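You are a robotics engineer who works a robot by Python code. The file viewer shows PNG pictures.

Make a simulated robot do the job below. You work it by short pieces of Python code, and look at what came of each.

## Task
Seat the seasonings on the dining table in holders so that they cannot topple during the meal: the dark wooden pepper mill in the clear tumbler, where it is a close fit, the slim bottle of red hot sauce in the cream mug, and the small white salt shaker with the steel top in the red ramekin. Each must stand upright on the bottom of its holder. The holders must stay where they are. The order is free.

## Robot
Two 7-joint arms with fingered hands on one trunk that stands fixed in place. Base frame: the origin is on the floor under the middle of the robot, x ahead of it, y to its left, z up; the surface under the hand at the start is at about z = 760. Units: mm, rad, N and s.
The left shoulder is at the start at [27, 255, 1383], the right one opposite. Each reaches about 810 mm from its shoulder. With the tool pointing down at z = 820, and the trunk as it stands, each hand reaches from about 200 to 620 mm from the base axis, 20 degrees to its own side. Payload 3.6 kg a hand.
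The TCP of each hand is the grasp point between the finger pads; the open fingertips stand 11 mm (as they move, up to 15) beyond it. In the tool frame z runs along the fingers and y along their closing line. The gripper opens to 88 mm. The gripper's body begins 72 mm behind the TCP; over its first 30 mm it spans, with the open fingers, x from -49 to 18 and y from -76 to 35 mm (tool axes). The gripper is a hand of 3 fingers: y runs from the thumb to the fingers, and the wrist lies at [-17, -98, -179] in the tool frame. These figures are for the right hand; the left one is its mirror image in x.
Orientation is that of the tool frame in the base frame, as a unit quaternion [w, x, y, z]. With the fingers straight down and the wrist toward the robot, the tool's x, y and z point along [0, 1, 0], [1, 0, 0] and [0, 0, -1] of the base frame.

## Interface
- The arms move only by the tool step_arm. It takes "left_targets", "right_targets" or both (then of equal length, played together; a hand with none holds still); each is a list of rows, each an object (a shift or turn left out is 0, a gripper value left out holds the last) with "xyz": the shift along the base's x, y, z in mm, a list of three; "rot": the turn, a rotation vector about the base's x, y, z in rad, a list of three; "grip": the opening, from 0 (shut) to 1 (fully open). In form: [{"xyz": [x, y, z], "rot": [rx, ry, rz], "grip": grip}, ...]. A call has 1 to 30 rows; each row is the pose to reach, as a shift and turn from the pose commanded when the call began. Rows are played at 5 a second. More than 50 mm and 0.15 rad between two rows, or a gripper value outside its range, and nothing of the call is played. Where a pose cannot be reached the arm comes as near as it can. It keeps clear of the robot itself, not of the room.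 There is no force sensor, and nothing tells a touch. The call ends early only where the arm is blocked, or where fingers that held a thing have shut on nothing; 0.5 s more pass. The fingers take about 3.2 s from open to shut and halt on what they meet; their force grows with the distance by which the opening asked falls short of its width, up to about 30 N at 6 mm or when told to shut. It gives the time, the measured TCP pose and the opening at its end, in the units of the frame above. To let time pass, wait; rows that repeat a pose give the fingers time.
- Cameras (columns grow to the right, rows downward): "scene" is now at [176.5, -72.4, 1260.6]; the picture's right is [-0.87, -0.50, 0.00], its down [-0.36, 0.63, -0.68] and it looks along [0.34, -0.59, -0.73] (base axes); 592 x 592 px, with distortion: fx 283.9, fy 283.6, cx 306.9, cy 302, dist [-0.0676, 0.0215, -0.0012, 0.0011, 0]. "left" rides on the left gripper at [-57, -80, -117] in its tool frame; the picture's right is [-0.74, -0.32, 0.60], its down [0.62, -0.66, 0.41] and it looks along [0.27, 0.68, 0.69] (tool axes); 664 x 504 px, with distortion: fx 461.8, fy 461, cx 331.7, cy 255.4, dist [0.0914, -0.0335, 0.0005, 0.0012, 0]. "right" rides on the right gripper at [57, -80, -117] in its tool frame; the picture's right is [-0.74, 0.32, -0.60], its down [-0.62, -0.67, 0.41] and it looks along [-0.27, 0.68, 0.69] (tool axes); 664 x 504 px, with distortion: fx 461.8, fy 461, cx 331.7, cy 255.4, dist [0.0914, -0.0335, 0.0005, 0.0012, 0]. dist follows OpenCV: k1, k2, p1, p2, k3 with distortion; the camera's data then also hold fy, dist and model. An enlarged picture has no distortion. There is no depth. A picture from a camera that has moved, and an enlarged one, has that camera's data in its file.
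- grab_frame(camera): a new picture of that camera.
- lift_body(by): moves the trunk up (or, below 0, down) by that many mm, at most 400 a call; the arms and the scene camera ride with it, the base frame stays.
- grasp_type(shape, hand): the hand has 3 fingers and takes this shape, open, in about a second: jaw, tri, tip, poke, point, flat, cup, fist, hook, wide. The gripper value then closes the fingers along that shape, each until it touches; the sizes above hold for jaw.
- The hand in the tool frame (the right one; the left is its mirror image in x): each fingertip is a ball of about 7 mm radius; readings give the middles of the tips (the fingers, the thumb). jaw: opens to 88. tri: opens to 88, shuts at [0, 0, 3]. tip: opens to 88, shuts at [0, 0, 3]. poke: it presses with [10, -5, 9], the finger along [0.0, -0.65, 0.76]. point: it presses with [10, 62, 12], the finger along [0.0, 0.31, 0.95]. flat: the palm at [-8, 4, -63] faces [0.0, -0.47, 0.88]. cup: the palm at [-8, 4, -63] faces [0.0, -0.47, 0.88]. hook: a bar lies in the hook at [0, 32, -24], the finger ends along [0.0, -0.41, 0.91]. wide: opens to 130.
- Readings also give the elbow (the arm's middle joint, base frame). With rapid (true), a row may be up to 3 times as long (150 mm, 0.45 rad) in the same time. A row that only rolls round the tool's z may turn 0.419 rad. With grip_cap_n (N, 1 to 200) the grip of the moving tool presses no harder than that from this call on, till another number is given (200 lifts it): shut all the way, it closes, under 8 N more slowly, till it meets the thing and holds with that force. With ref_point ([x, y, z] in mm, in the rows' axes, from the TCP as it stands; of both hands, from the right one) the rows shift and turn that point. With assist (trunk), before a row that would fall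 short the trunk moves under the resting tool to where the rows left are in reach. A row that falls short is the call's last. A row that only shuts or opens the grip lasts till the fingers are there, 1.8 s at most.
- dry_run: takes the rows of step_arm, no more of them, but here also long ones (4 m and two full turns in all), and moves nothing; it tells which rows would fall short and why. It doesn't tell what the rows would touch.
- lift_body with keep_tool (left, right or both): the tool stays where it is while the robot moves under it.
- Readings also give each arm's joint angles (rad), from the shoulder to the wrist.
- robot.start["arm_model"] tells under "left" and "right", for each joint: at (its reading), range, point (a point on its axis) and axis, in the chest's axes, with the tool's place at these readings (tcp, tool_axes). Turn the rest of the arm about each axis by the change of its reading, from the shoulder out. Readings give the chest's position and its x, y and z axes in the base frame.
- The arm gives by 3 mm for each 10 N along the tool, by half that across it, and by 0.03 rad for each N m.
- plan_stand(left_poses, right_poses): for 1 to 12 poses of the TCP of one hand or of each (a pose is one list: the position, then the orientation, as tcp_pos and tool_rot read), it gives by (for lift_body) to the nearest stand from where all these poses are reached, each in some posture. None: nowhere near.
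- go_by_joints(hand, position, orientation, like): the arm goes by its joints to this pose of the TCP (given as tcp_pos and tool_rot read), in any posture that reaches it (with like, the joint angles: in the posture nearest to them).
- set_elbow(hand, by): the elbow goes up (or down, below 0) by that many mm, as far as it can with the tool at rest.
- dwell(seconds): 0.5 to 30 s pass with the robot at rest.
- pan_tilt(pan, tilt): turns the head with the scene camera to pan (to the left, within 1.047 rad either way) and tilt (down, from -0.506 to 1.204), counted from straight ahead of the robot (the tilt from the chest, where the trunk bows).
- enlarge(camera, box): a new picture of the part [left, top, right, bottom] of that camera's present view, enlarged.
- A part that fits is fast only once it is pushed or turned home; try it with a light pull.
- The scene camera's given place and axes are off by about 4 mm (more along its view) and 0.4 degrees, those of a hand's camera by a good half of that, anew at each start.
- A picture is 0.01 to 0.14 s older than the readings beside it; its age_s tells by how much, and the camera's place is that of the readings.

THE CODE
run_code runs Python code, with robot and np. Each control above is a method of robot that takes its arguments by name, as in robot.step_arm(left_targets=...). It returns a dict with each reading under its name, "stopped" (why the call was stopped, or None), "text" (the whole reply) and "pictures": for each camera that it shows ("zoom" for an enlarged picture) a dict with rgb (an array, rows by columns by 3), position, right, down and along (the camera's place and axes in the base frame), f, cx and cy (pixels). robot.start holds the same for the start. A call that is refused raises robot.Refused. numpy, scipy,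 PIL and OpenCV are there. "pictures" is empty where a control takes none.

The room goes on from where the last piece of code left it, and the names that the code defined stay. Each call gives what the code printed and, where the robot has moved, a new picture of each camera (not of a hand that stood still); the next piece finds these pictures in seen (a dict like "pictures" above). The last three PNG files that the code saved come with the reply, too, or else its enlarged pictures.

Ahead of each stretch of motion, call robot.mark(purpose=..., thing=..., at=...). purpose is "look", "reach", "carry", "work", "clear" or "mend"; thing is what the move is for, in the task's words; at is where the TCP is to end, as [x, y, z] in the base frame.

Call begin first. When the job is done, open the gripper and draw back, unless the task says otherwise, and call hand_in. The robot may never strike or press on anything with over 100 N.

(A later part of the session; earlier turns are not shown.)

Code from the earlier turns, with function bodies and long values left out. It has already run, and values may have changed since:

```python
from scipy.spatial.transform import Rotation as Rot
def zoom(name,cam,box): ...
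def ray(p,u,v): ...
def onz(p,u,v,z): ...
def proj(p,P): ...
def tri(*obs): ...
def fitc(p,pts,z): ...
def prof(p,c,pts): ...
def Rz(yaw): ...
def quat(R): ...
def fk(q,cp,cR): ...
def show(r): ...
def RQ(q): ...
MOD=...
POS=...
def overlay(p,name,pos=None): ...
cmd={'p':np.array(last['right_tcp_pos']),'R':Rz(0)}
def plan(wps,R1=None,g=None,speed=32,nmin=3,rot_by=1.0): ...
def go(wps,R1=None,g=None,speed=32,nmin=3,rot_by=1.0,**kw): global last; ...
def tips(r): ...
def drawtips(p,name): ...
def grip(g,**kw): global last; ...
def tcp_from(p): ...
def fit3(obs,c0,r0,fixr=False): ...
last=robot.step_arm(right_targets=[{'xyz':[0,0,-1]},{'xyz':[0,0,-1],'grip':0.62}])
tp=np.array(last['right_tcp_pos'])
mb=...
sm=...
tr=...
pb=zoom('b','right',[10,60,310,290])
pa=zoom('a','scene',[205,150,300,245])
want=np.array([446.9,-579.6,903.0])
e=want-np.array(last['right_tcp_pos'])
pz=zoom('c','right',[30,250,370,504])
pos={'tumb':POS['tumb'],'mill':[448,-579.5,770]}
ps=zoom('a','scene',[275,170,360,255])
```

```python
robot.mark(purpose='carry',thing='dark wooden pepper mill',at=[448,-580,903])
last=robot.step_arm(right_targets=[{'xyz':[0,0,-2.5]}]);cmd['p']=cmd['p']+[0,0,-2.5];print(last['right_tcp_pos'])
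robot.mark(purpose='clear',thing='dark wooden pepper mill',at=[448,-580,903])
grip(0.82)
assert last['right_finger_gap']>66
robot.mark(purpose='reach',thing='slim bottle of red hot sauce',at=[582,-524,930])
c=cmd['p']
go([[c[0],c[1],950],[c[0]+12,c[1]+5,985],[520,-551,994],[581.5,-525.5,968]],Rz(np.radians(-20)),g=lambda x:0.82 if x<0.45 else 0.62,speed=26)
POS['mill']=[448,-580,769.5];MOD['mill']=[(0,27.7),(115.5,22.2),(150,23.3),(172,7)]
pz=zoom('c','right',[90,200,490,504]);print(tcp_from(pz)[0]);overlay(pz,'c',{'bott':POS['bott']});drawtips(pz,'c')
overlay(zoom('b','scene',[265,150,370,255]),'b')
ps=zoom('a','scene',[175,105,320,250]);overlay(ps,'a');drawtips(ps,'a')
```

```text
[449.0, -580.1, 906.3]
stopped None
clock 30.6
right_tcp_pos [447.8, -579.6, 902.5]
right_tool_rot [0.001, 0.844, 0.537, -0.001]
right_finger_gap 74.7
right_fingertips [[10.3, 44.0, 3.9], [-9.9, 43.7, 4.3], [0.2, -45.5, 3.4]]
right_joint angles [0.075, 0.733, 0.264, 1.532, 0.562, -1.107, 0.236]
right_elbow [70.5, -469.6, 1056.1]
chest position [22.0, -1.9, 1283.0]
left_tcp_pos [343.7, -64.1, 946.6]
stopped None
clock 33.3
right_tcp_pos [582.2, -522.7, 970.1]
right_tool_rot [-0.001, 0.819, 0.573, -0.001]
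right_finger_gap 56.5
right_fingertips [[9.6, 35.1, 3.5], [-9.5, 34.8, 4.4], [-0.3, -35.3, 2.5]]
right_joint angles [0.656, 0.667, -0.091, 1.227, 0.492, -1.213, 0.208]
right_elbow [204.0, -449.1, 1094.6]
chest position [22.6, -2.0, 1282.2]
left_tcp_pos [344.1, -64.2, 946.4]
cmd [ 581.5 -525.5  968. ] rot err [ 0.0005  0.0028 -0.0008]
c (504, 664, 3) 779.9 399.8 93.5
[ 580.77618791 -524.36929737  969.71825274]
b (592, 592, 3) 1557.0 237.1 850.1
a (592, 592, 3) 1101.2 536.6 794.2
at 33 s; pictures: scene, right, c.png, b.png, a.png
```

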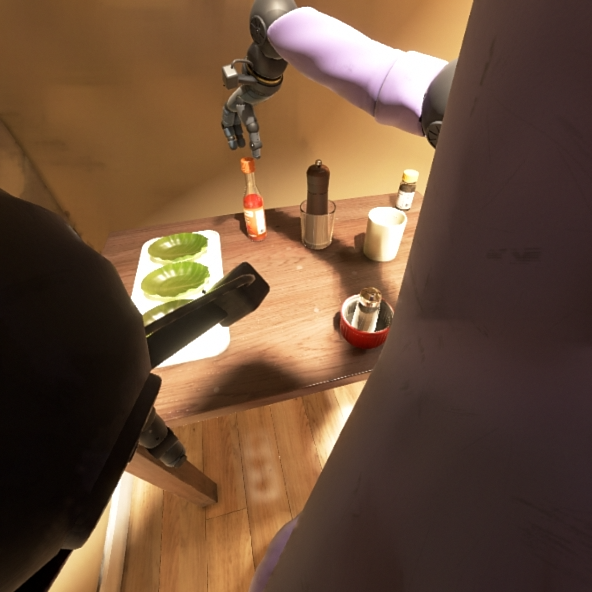

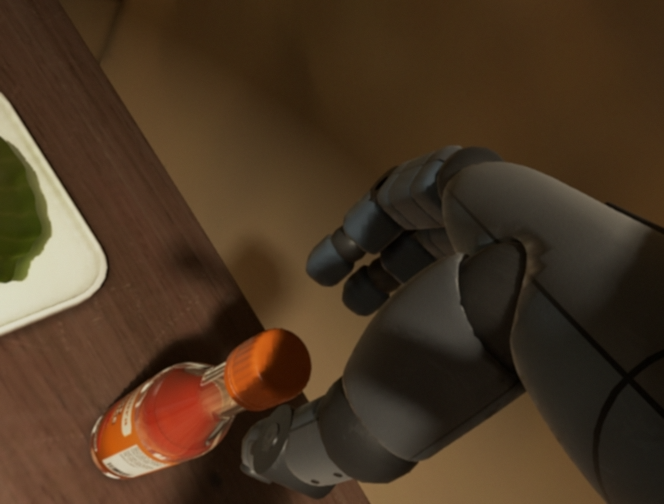

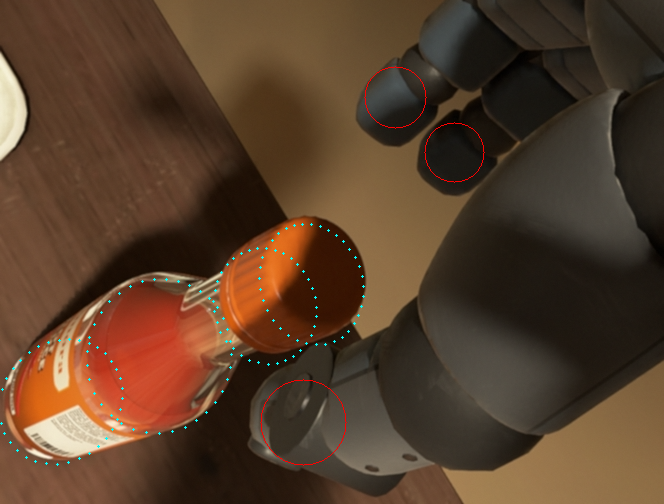

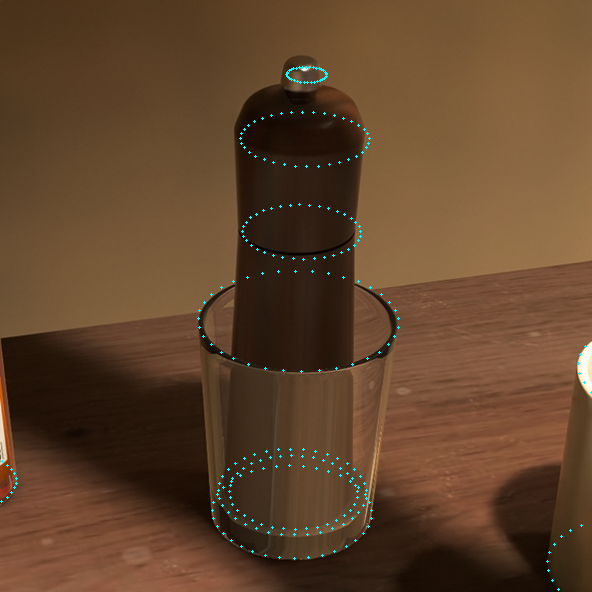

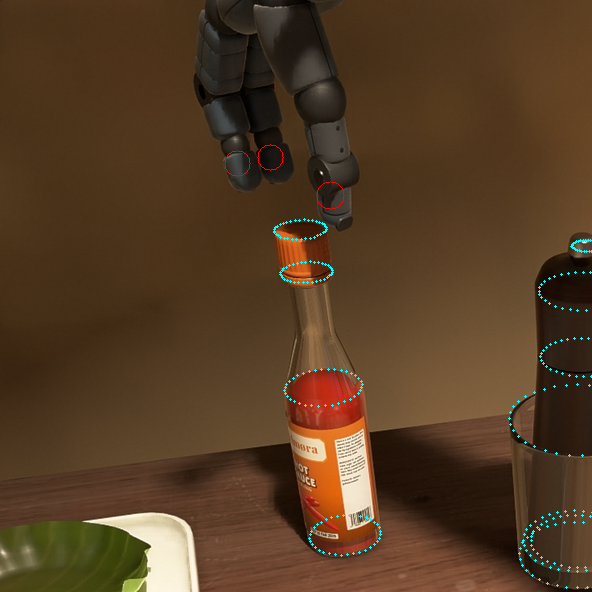

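```python
robot.mark(purpose='reach',thing='slim bottle of red hot sauce',at=[583,-523,932])
go([cmd['p']+[2.0,0.3,-38]],speed=18)
grip(0,grip_cap_n=18)
pz=zoom('c','right',[90,200,490,504]);print(tcp_from(pz)[0]);overlay(pz,'c',{'bott':POS['bott']});drawtips(pz,'c');Gb=pz
ps=zoom('a','scene',[175,105,320,250]);overlay(ps,'a');drawtips(ps,'a')
```

```text
stopped None
clock 34.3
right_tcp_pos [583.1, -523.8, 930.8]
right_tool_rot [-0.002, 0.82, 0.573, 0.0]
right_finger_gap 56.6
right_fingertips [[9.6, 35.1, 3.5], [-9.5, 34.8, 4.4], [-0.3, -35.3, 2.5]]
right_joint angles [0.637, 0.635, -0.099, 1.138, 0.476, -1.11, 0.188]
right_elbow [204.6, -438.8, 1088.6]
chest position [22.6, -2.0, 1282.2]
left_tcp_pos [344.1, -64.2, 946.4]
cmd [ 583.5 -525.2  930. ] rot err [ 0.0033  0.0023 -0.0019]
stopped None
clock 36.6
right_tcp_pos [583.1, -523.5, 930.5]
right_tool_rot [-0.002, 0.82, 0.573, 0.0]
right_finger_gap 15.5
right_fingertips [[10.8, 12.8, 3.0], [-9.6, 12.7, 3.6], [0.6, -20.6, 3.1]]
right_joint angles [0.635, 0.635, -0.099, 1.14, 0.476, -1.11, 0.188]
right_elbow [201.7, -435.9, 1088.4]
chest position [22.7, -2.1, 1282.2]
left_tcp_pos [344.1, -64.3, 946.5]
c (504, 664, 3) 779.9 399.8 93.5
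[ 582.10985397 -525.4608443   931.6713161 ]
a (592, 592, 3) 1101.2 536.6 794.2
at 37 s; pictures: scene, right, c.png, a.png
```

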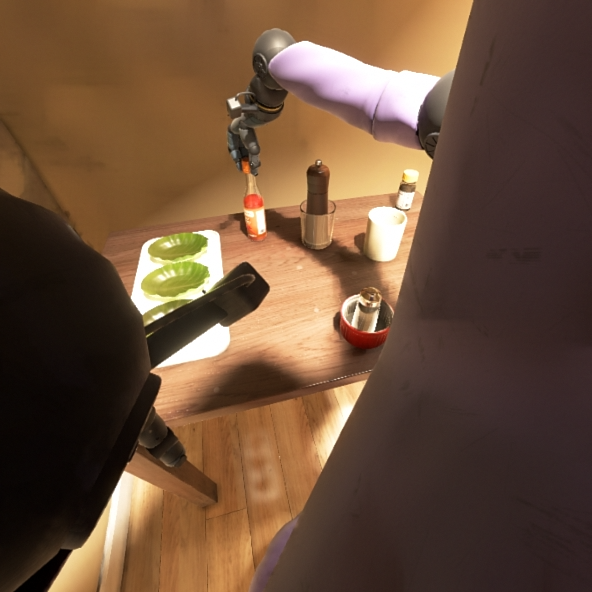

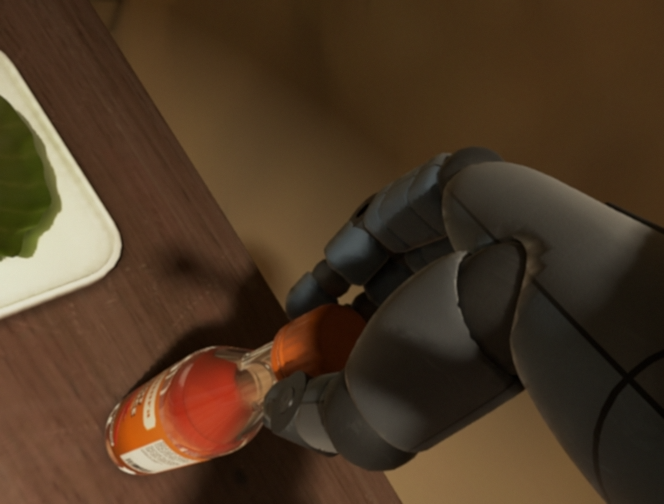

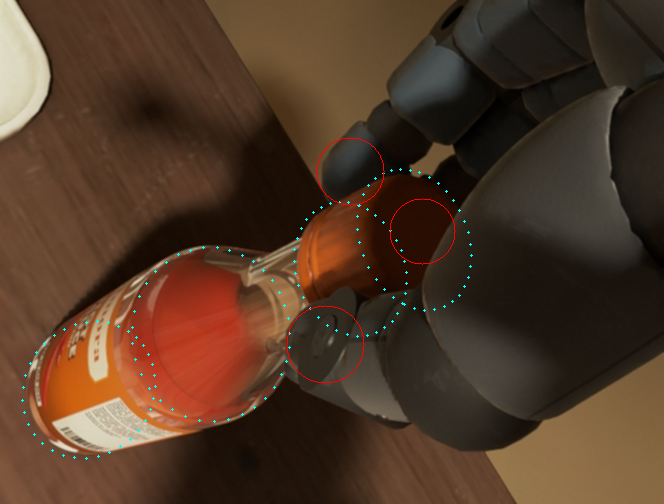

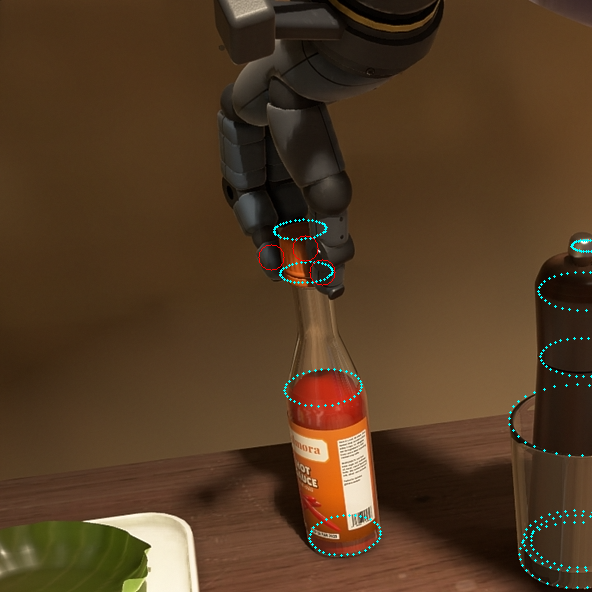

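```python
robot.mark(purpose='carry',thing='slim bottle of red hot sauce',at=[303,-614,938])
wp=[[579,-521,978],[520,-487,1030],[440,-475,1047],[362,-518,1047],[304,-615.5,1041]]
rows,_,_=plan(wp,Rz(np.radians(-30)),speed=28)
print(min(np.linalg.norm((cmd['p']+r_['xyz'])[:2]-[449,-580]) for r_ in rows),len(rows))
go(wp,Rz(np.radians(-30)),speed=28)
pz=zoom('c','right',[20,290,310,504]);print(tcp_from(pz)[0])
ps=zoom('a','scene',[300,85,480,265])
tp=np.array(last['right_tcp_pos']);overlay(ps,'b',{'mug':POS['mug'],'bott':tp+[-2,1,-170.5]})
```

```text
103.5377848903481 21
stopped None
clock 41.1
right_tcp_pos [303.5, -614.0, 1045.3]
right_tool_rot [0.001, 0.865, 0.502, 0.0]
right_finger_gap 15.2
right_fingertips [[9.9, 13.2, 4.7], [-9.6, 12.7, 3.6], [0.6, -20.6, 3.1]]
right_joint angles [-0.26, 0.71, 0.942, 2.023, 0.771, -1.578, 0.14]
right_elbow [-13.6, -474.8, 1066.0]
chest position [22.4, -2.3, 1282.8]
left_tcp_pos [344.2, -64.3, 946.4]
cmd [ 304.  -615.5 1041. ] rot err [-0.0017 -0.001   0.0045]
c (504, 664, 3) 1091.5 714.4 -75.0
[ 302.36549467 -615.52528176 1044.80883134]
a (592, 592, 3) 885.8 25.5 707.7
at 41 s; pictures: scene, right, c.png, a.png, b.png
```

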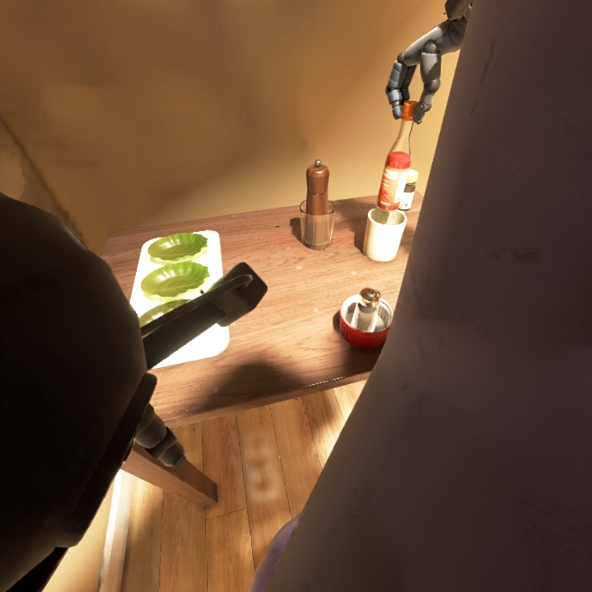

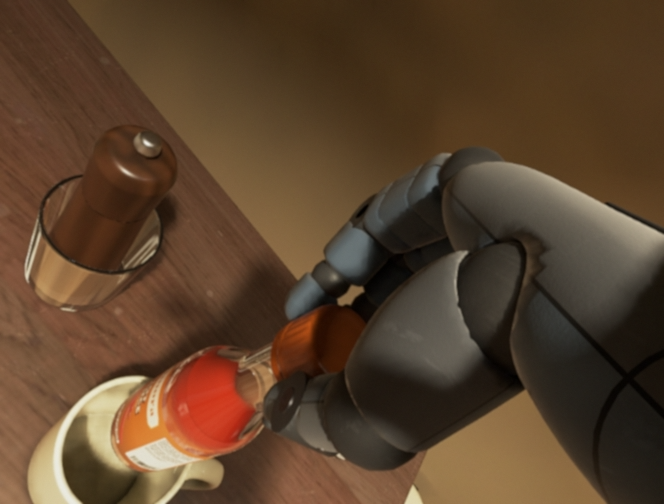

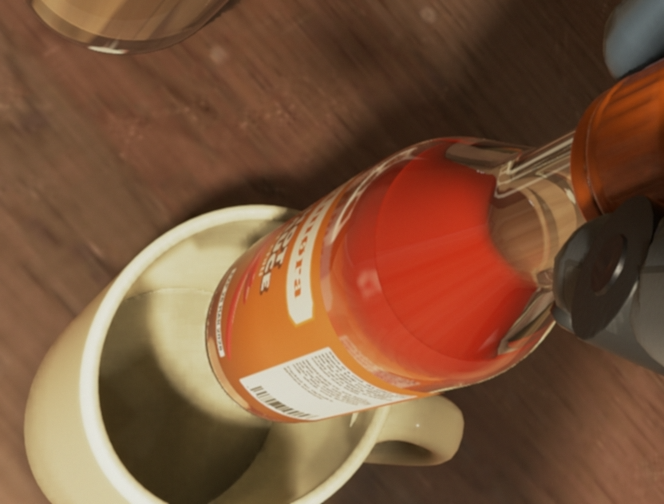

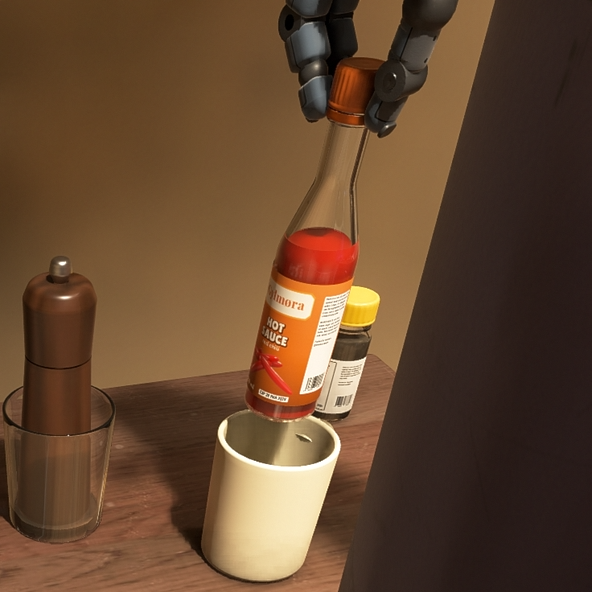

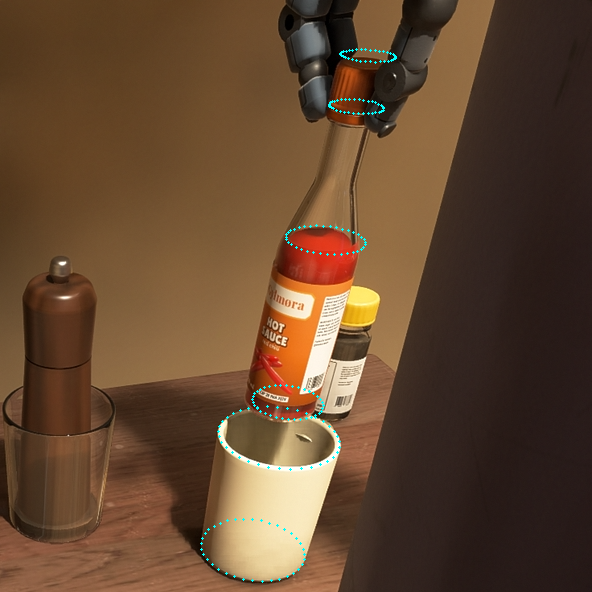

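```python
print('bottle base',fit3([(pz,[(222,277),(209,305),(206,340),(215,378),(240,407),(275,422)]),(ps,[(246,402),(254,413),(270,419),(287,420),(303,418),(313,412)])],[303,-614,872],22))
print('rim',fit3([(pz,[(300,210),(260,204),(200,216),(140,252),(98,308),(81,370),(92,440),(130,502),(322,503),(365,460),(390,407)]),(ps,[(218,433),(226,418),(245,410),(325,420),(340,442),(331,460),(310,469),(280,470),(250,464),(227,451)])],[302,-613,851],39))
print('base',fit3([(pz,[(36,372),(24,420),(30,470),(45,500)]),(ps,[(202,548),(213,568),(240,580),(270,581),(295,572)])],[302,-613,761],37))
print('inner rim',fitc(pz,[(285,221),(240,219),(180,243),(130,286),(104,340),(99,390),(115,450),(160,499),(300,497),(350,455)],850))
for z in (762,766,770,775): print(z,fitc(pz,[(128,298),(160,290),(190,287),(212,290),(268,435),(255,460),(235,483),(212,500)],z))
print('cap',tri((seen['right'],343,338),(ps,363,64)))
```

```text
bottle base (array([ 307.1, -619.5,  870.5,   22.4]), 0.84)
rim (array([ 301.7, -615.7,  849.4,   40. ]), 1.89)
base (array([ 302. , -613.4,  758.3,   36.5]), 1.28)
inner rim (array([ 301.2, -615.4,   35.9]), 0.3)
762 (array([ 301.1, -616.1,   33.8]), 0.45)
766 (array([ 300.7, -615.2,   33.4]), 0.45)
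770 (array([ 300.3, -614.2,   33.1]), 0.44)
775 (array([ 299.8, -613.1,   32.7]), 0.44)
cap (array([ 304.05268108, -616.97068549, 1052.51471241]), [0.4252005212905689, 0.4252005212905869])
at 41 s; pictures: none, as the robot has not moved
```

```python
robot.mark(purpose='carry',thing='slim bottle of red hot sauce',at=[301,-612,938])
c=cmd['p']
go([c+[-2,1.3,-30],c+[-2.3,1.5,-105.5]],Rot.from_rotvec([0.013,0.016,0])*cmd['R'],speed=15,rot_by=0.4)
POS['mug']=[301.8,-614.5,760]
pos={'mug':POS['mug'],'bott':[301.8,-614.5,765]}
pz=zoom('c','right',[30,250,390,504]);print(tcp_from(pz)[0]);overlay(pz,'c',pos)
ps=zoom('a','scene',[320,125,460,265]);overlay(ps,'b',pos)
```

```text
stopped None
clock 43.5
right_tcp_pos [302.8, -612.2, 938.3]
right_tool_rot [-0.008, 0.865, 0.502, -0.005]
right_finger_gap 15.2
right_fingertips [[9.9, 13.2, 4.7], [-9.6, 12.7, 3.6], [0.6, -20.6, 3.1]]
right_joint angles [-0.297, 0.555, 0.81, 1.888, 0.653, -1.319, 0.049]
right_elbow [-30.1, -435.8, 1034.7]
chest position [22.3, -2.1, 1282.8]
left_tcp_pos [344.1, -64.2, 946.4]
cmd [ 301.7 -614.   935.5] rot err [-0.0041  0.0006  0.0045]
c (504, 664, 3) 872.9 553.9 31.6
[ 300.6484284  -612.6628365   938.77592335]
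a (592, 592, 3) 1148.8 -51.0 741.7
at 44 s; pictures: scene, right, c.png, a.png, b.png
```

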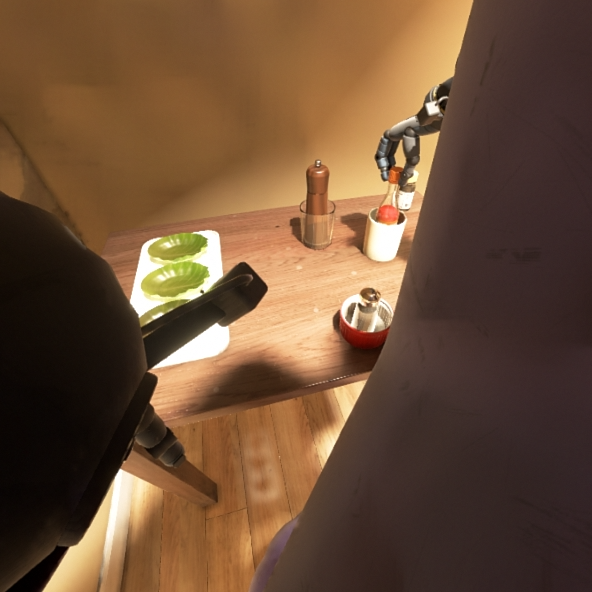

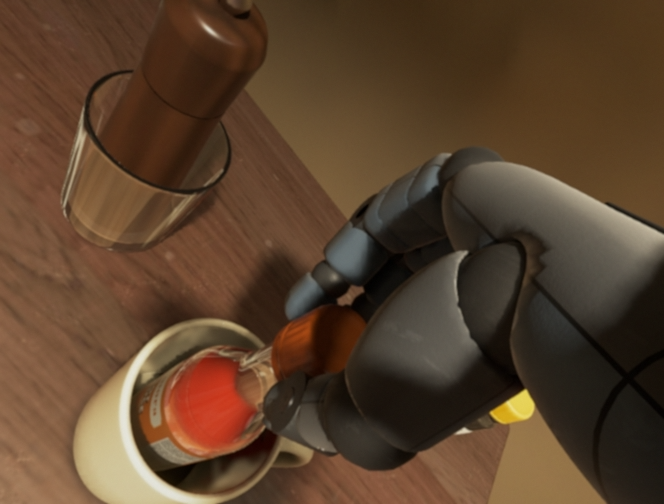

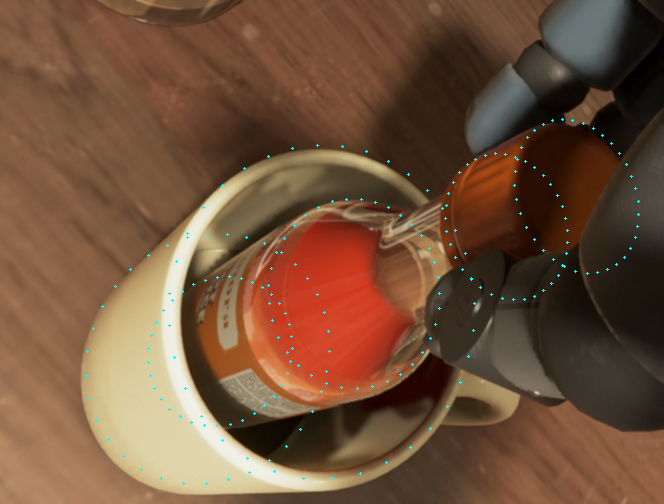

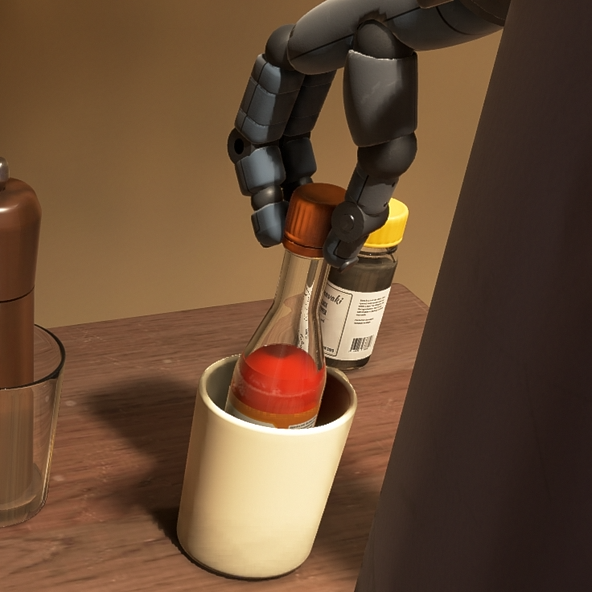

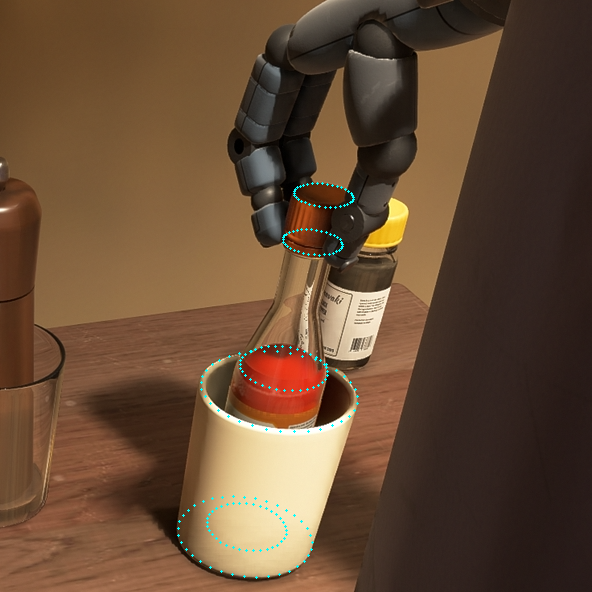

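```python
robot.mark(purpose='clear',thing='slim bottle of red hot sauce',at=[302,-612,937])
last=robot.step_arm(right_targets=[{'xyz':[0,0,-1.5]},{'xyz':[0,0,-1.5],'grip':0.6}]);cmd['p']=cmd['p']+[0,0,-1.5];show(last)
assert last['right_finger_gap']>45
robot.mark(purpose='clear',thing='slim bottle of red hot sauce',at=[305,-540,1060])
c=cmd['p']
go([c+[0,2,60],[305,-540,1058]],Rz(np.radians(-30)),g=1.0)
pz=zoom('c','right',[0,100,530,504])
ps=zoom('a','scene',[225,145,440,360]);POS['bott']=[301.8,-614.5,765];overlay(ps,'b')
```

```text
stopped None
clock 45.0
right_tcp_pos [301.7, -611.9, 936.3]
right_tool_rot [-0.008, 0.865, 0.502, -0.005]
right_finger_gap 52.9
right_fingertips [[10.7, 34.0, 3.7], [-9.7, 34.6, 3.3], [-0.3, -35.6, 1.8]]
right_joint angles [-0.297, 0.552, 0.808, 1.885, 0.653, -1.314, 0.045]
right_elbow [-26.7, -436.4, 1036.0]
chest position [22.2, -1.9, 1282.8]
left_tcp_pos [344.1, -64.2, 946.4]
stopped None
clock 46.8
right_tcp_pos [306.3, -537.2, 1060.8]
right_tool_rot [-0.003, 0.866, 0.5, -0.001]
right_finger_gap 82.8
right_fingertips [[10.1, 51.1, 3.6], [-10.0, 51.6, 4.0], [0.6, -52.2, 0.9]]
right_joint angles [-0.246, 0.674, 0.853, 2.285, 0.717, -1.73, 0.342]
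right_elbow [-10.9, -464.2, 1055.1]
chest position [22.3, -1.8, 1282.8]
left_tcp_pos [344.1, -64.2, 946.3]
cmd [ 305. -540. 1058.] rot err [0.0042 0.0047 0.    ]
c (504, 664, 3) 586.7 411.8 195.5
a (592, 592, 3) 761.2 225.1 433.4
at 47 s; pictures: scene, right, c.png, a.png, b.png
```

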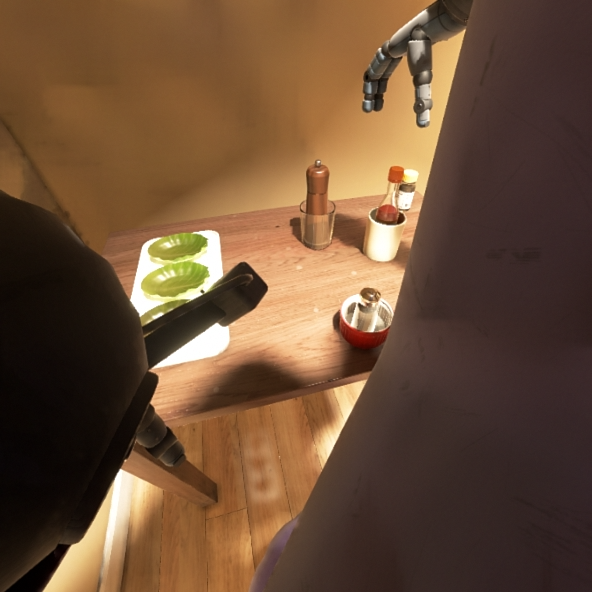

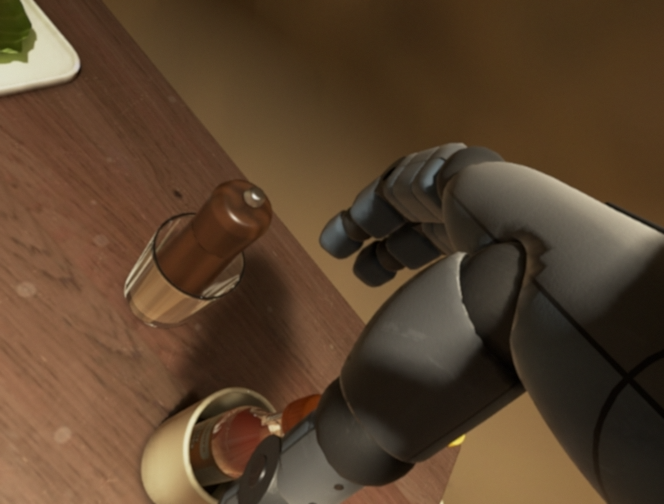

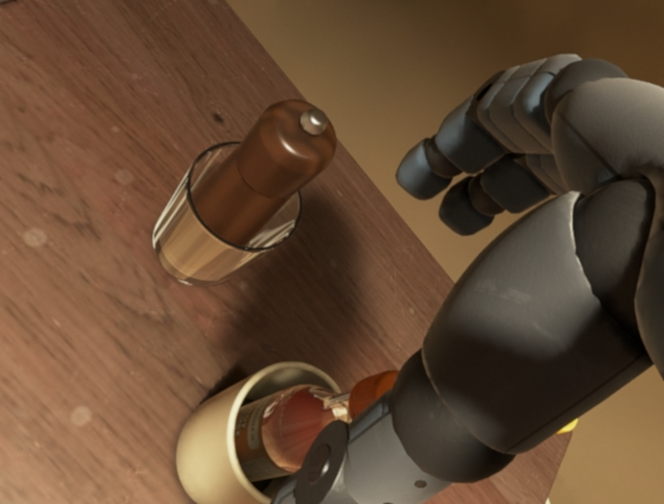

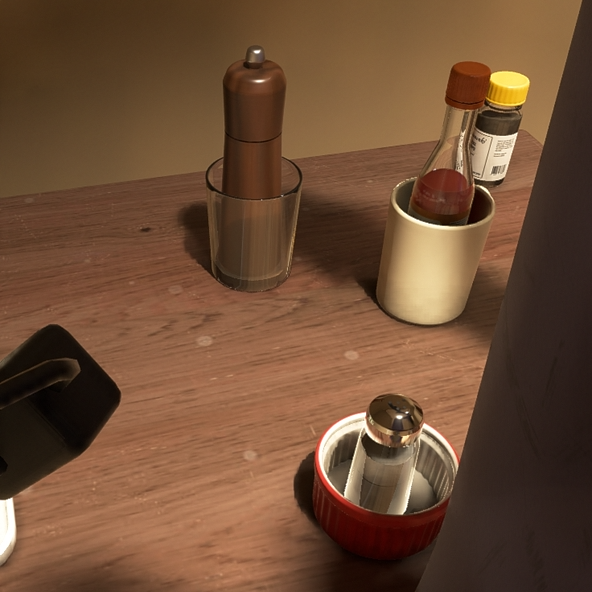

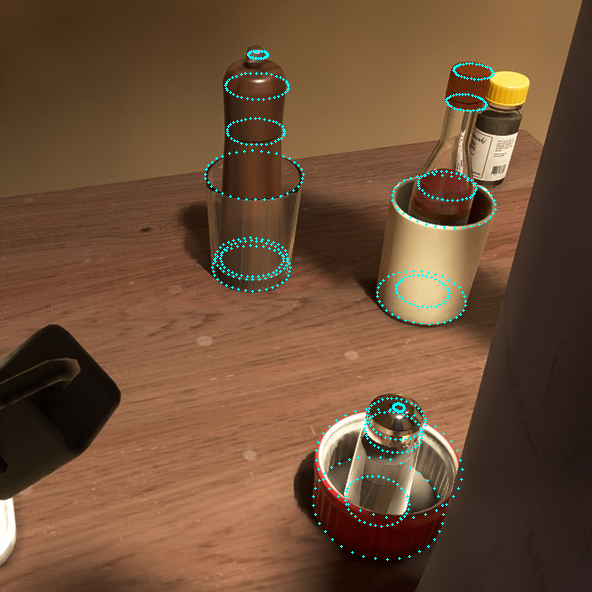

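Request:
hand_in()

```text
Handed in.
```

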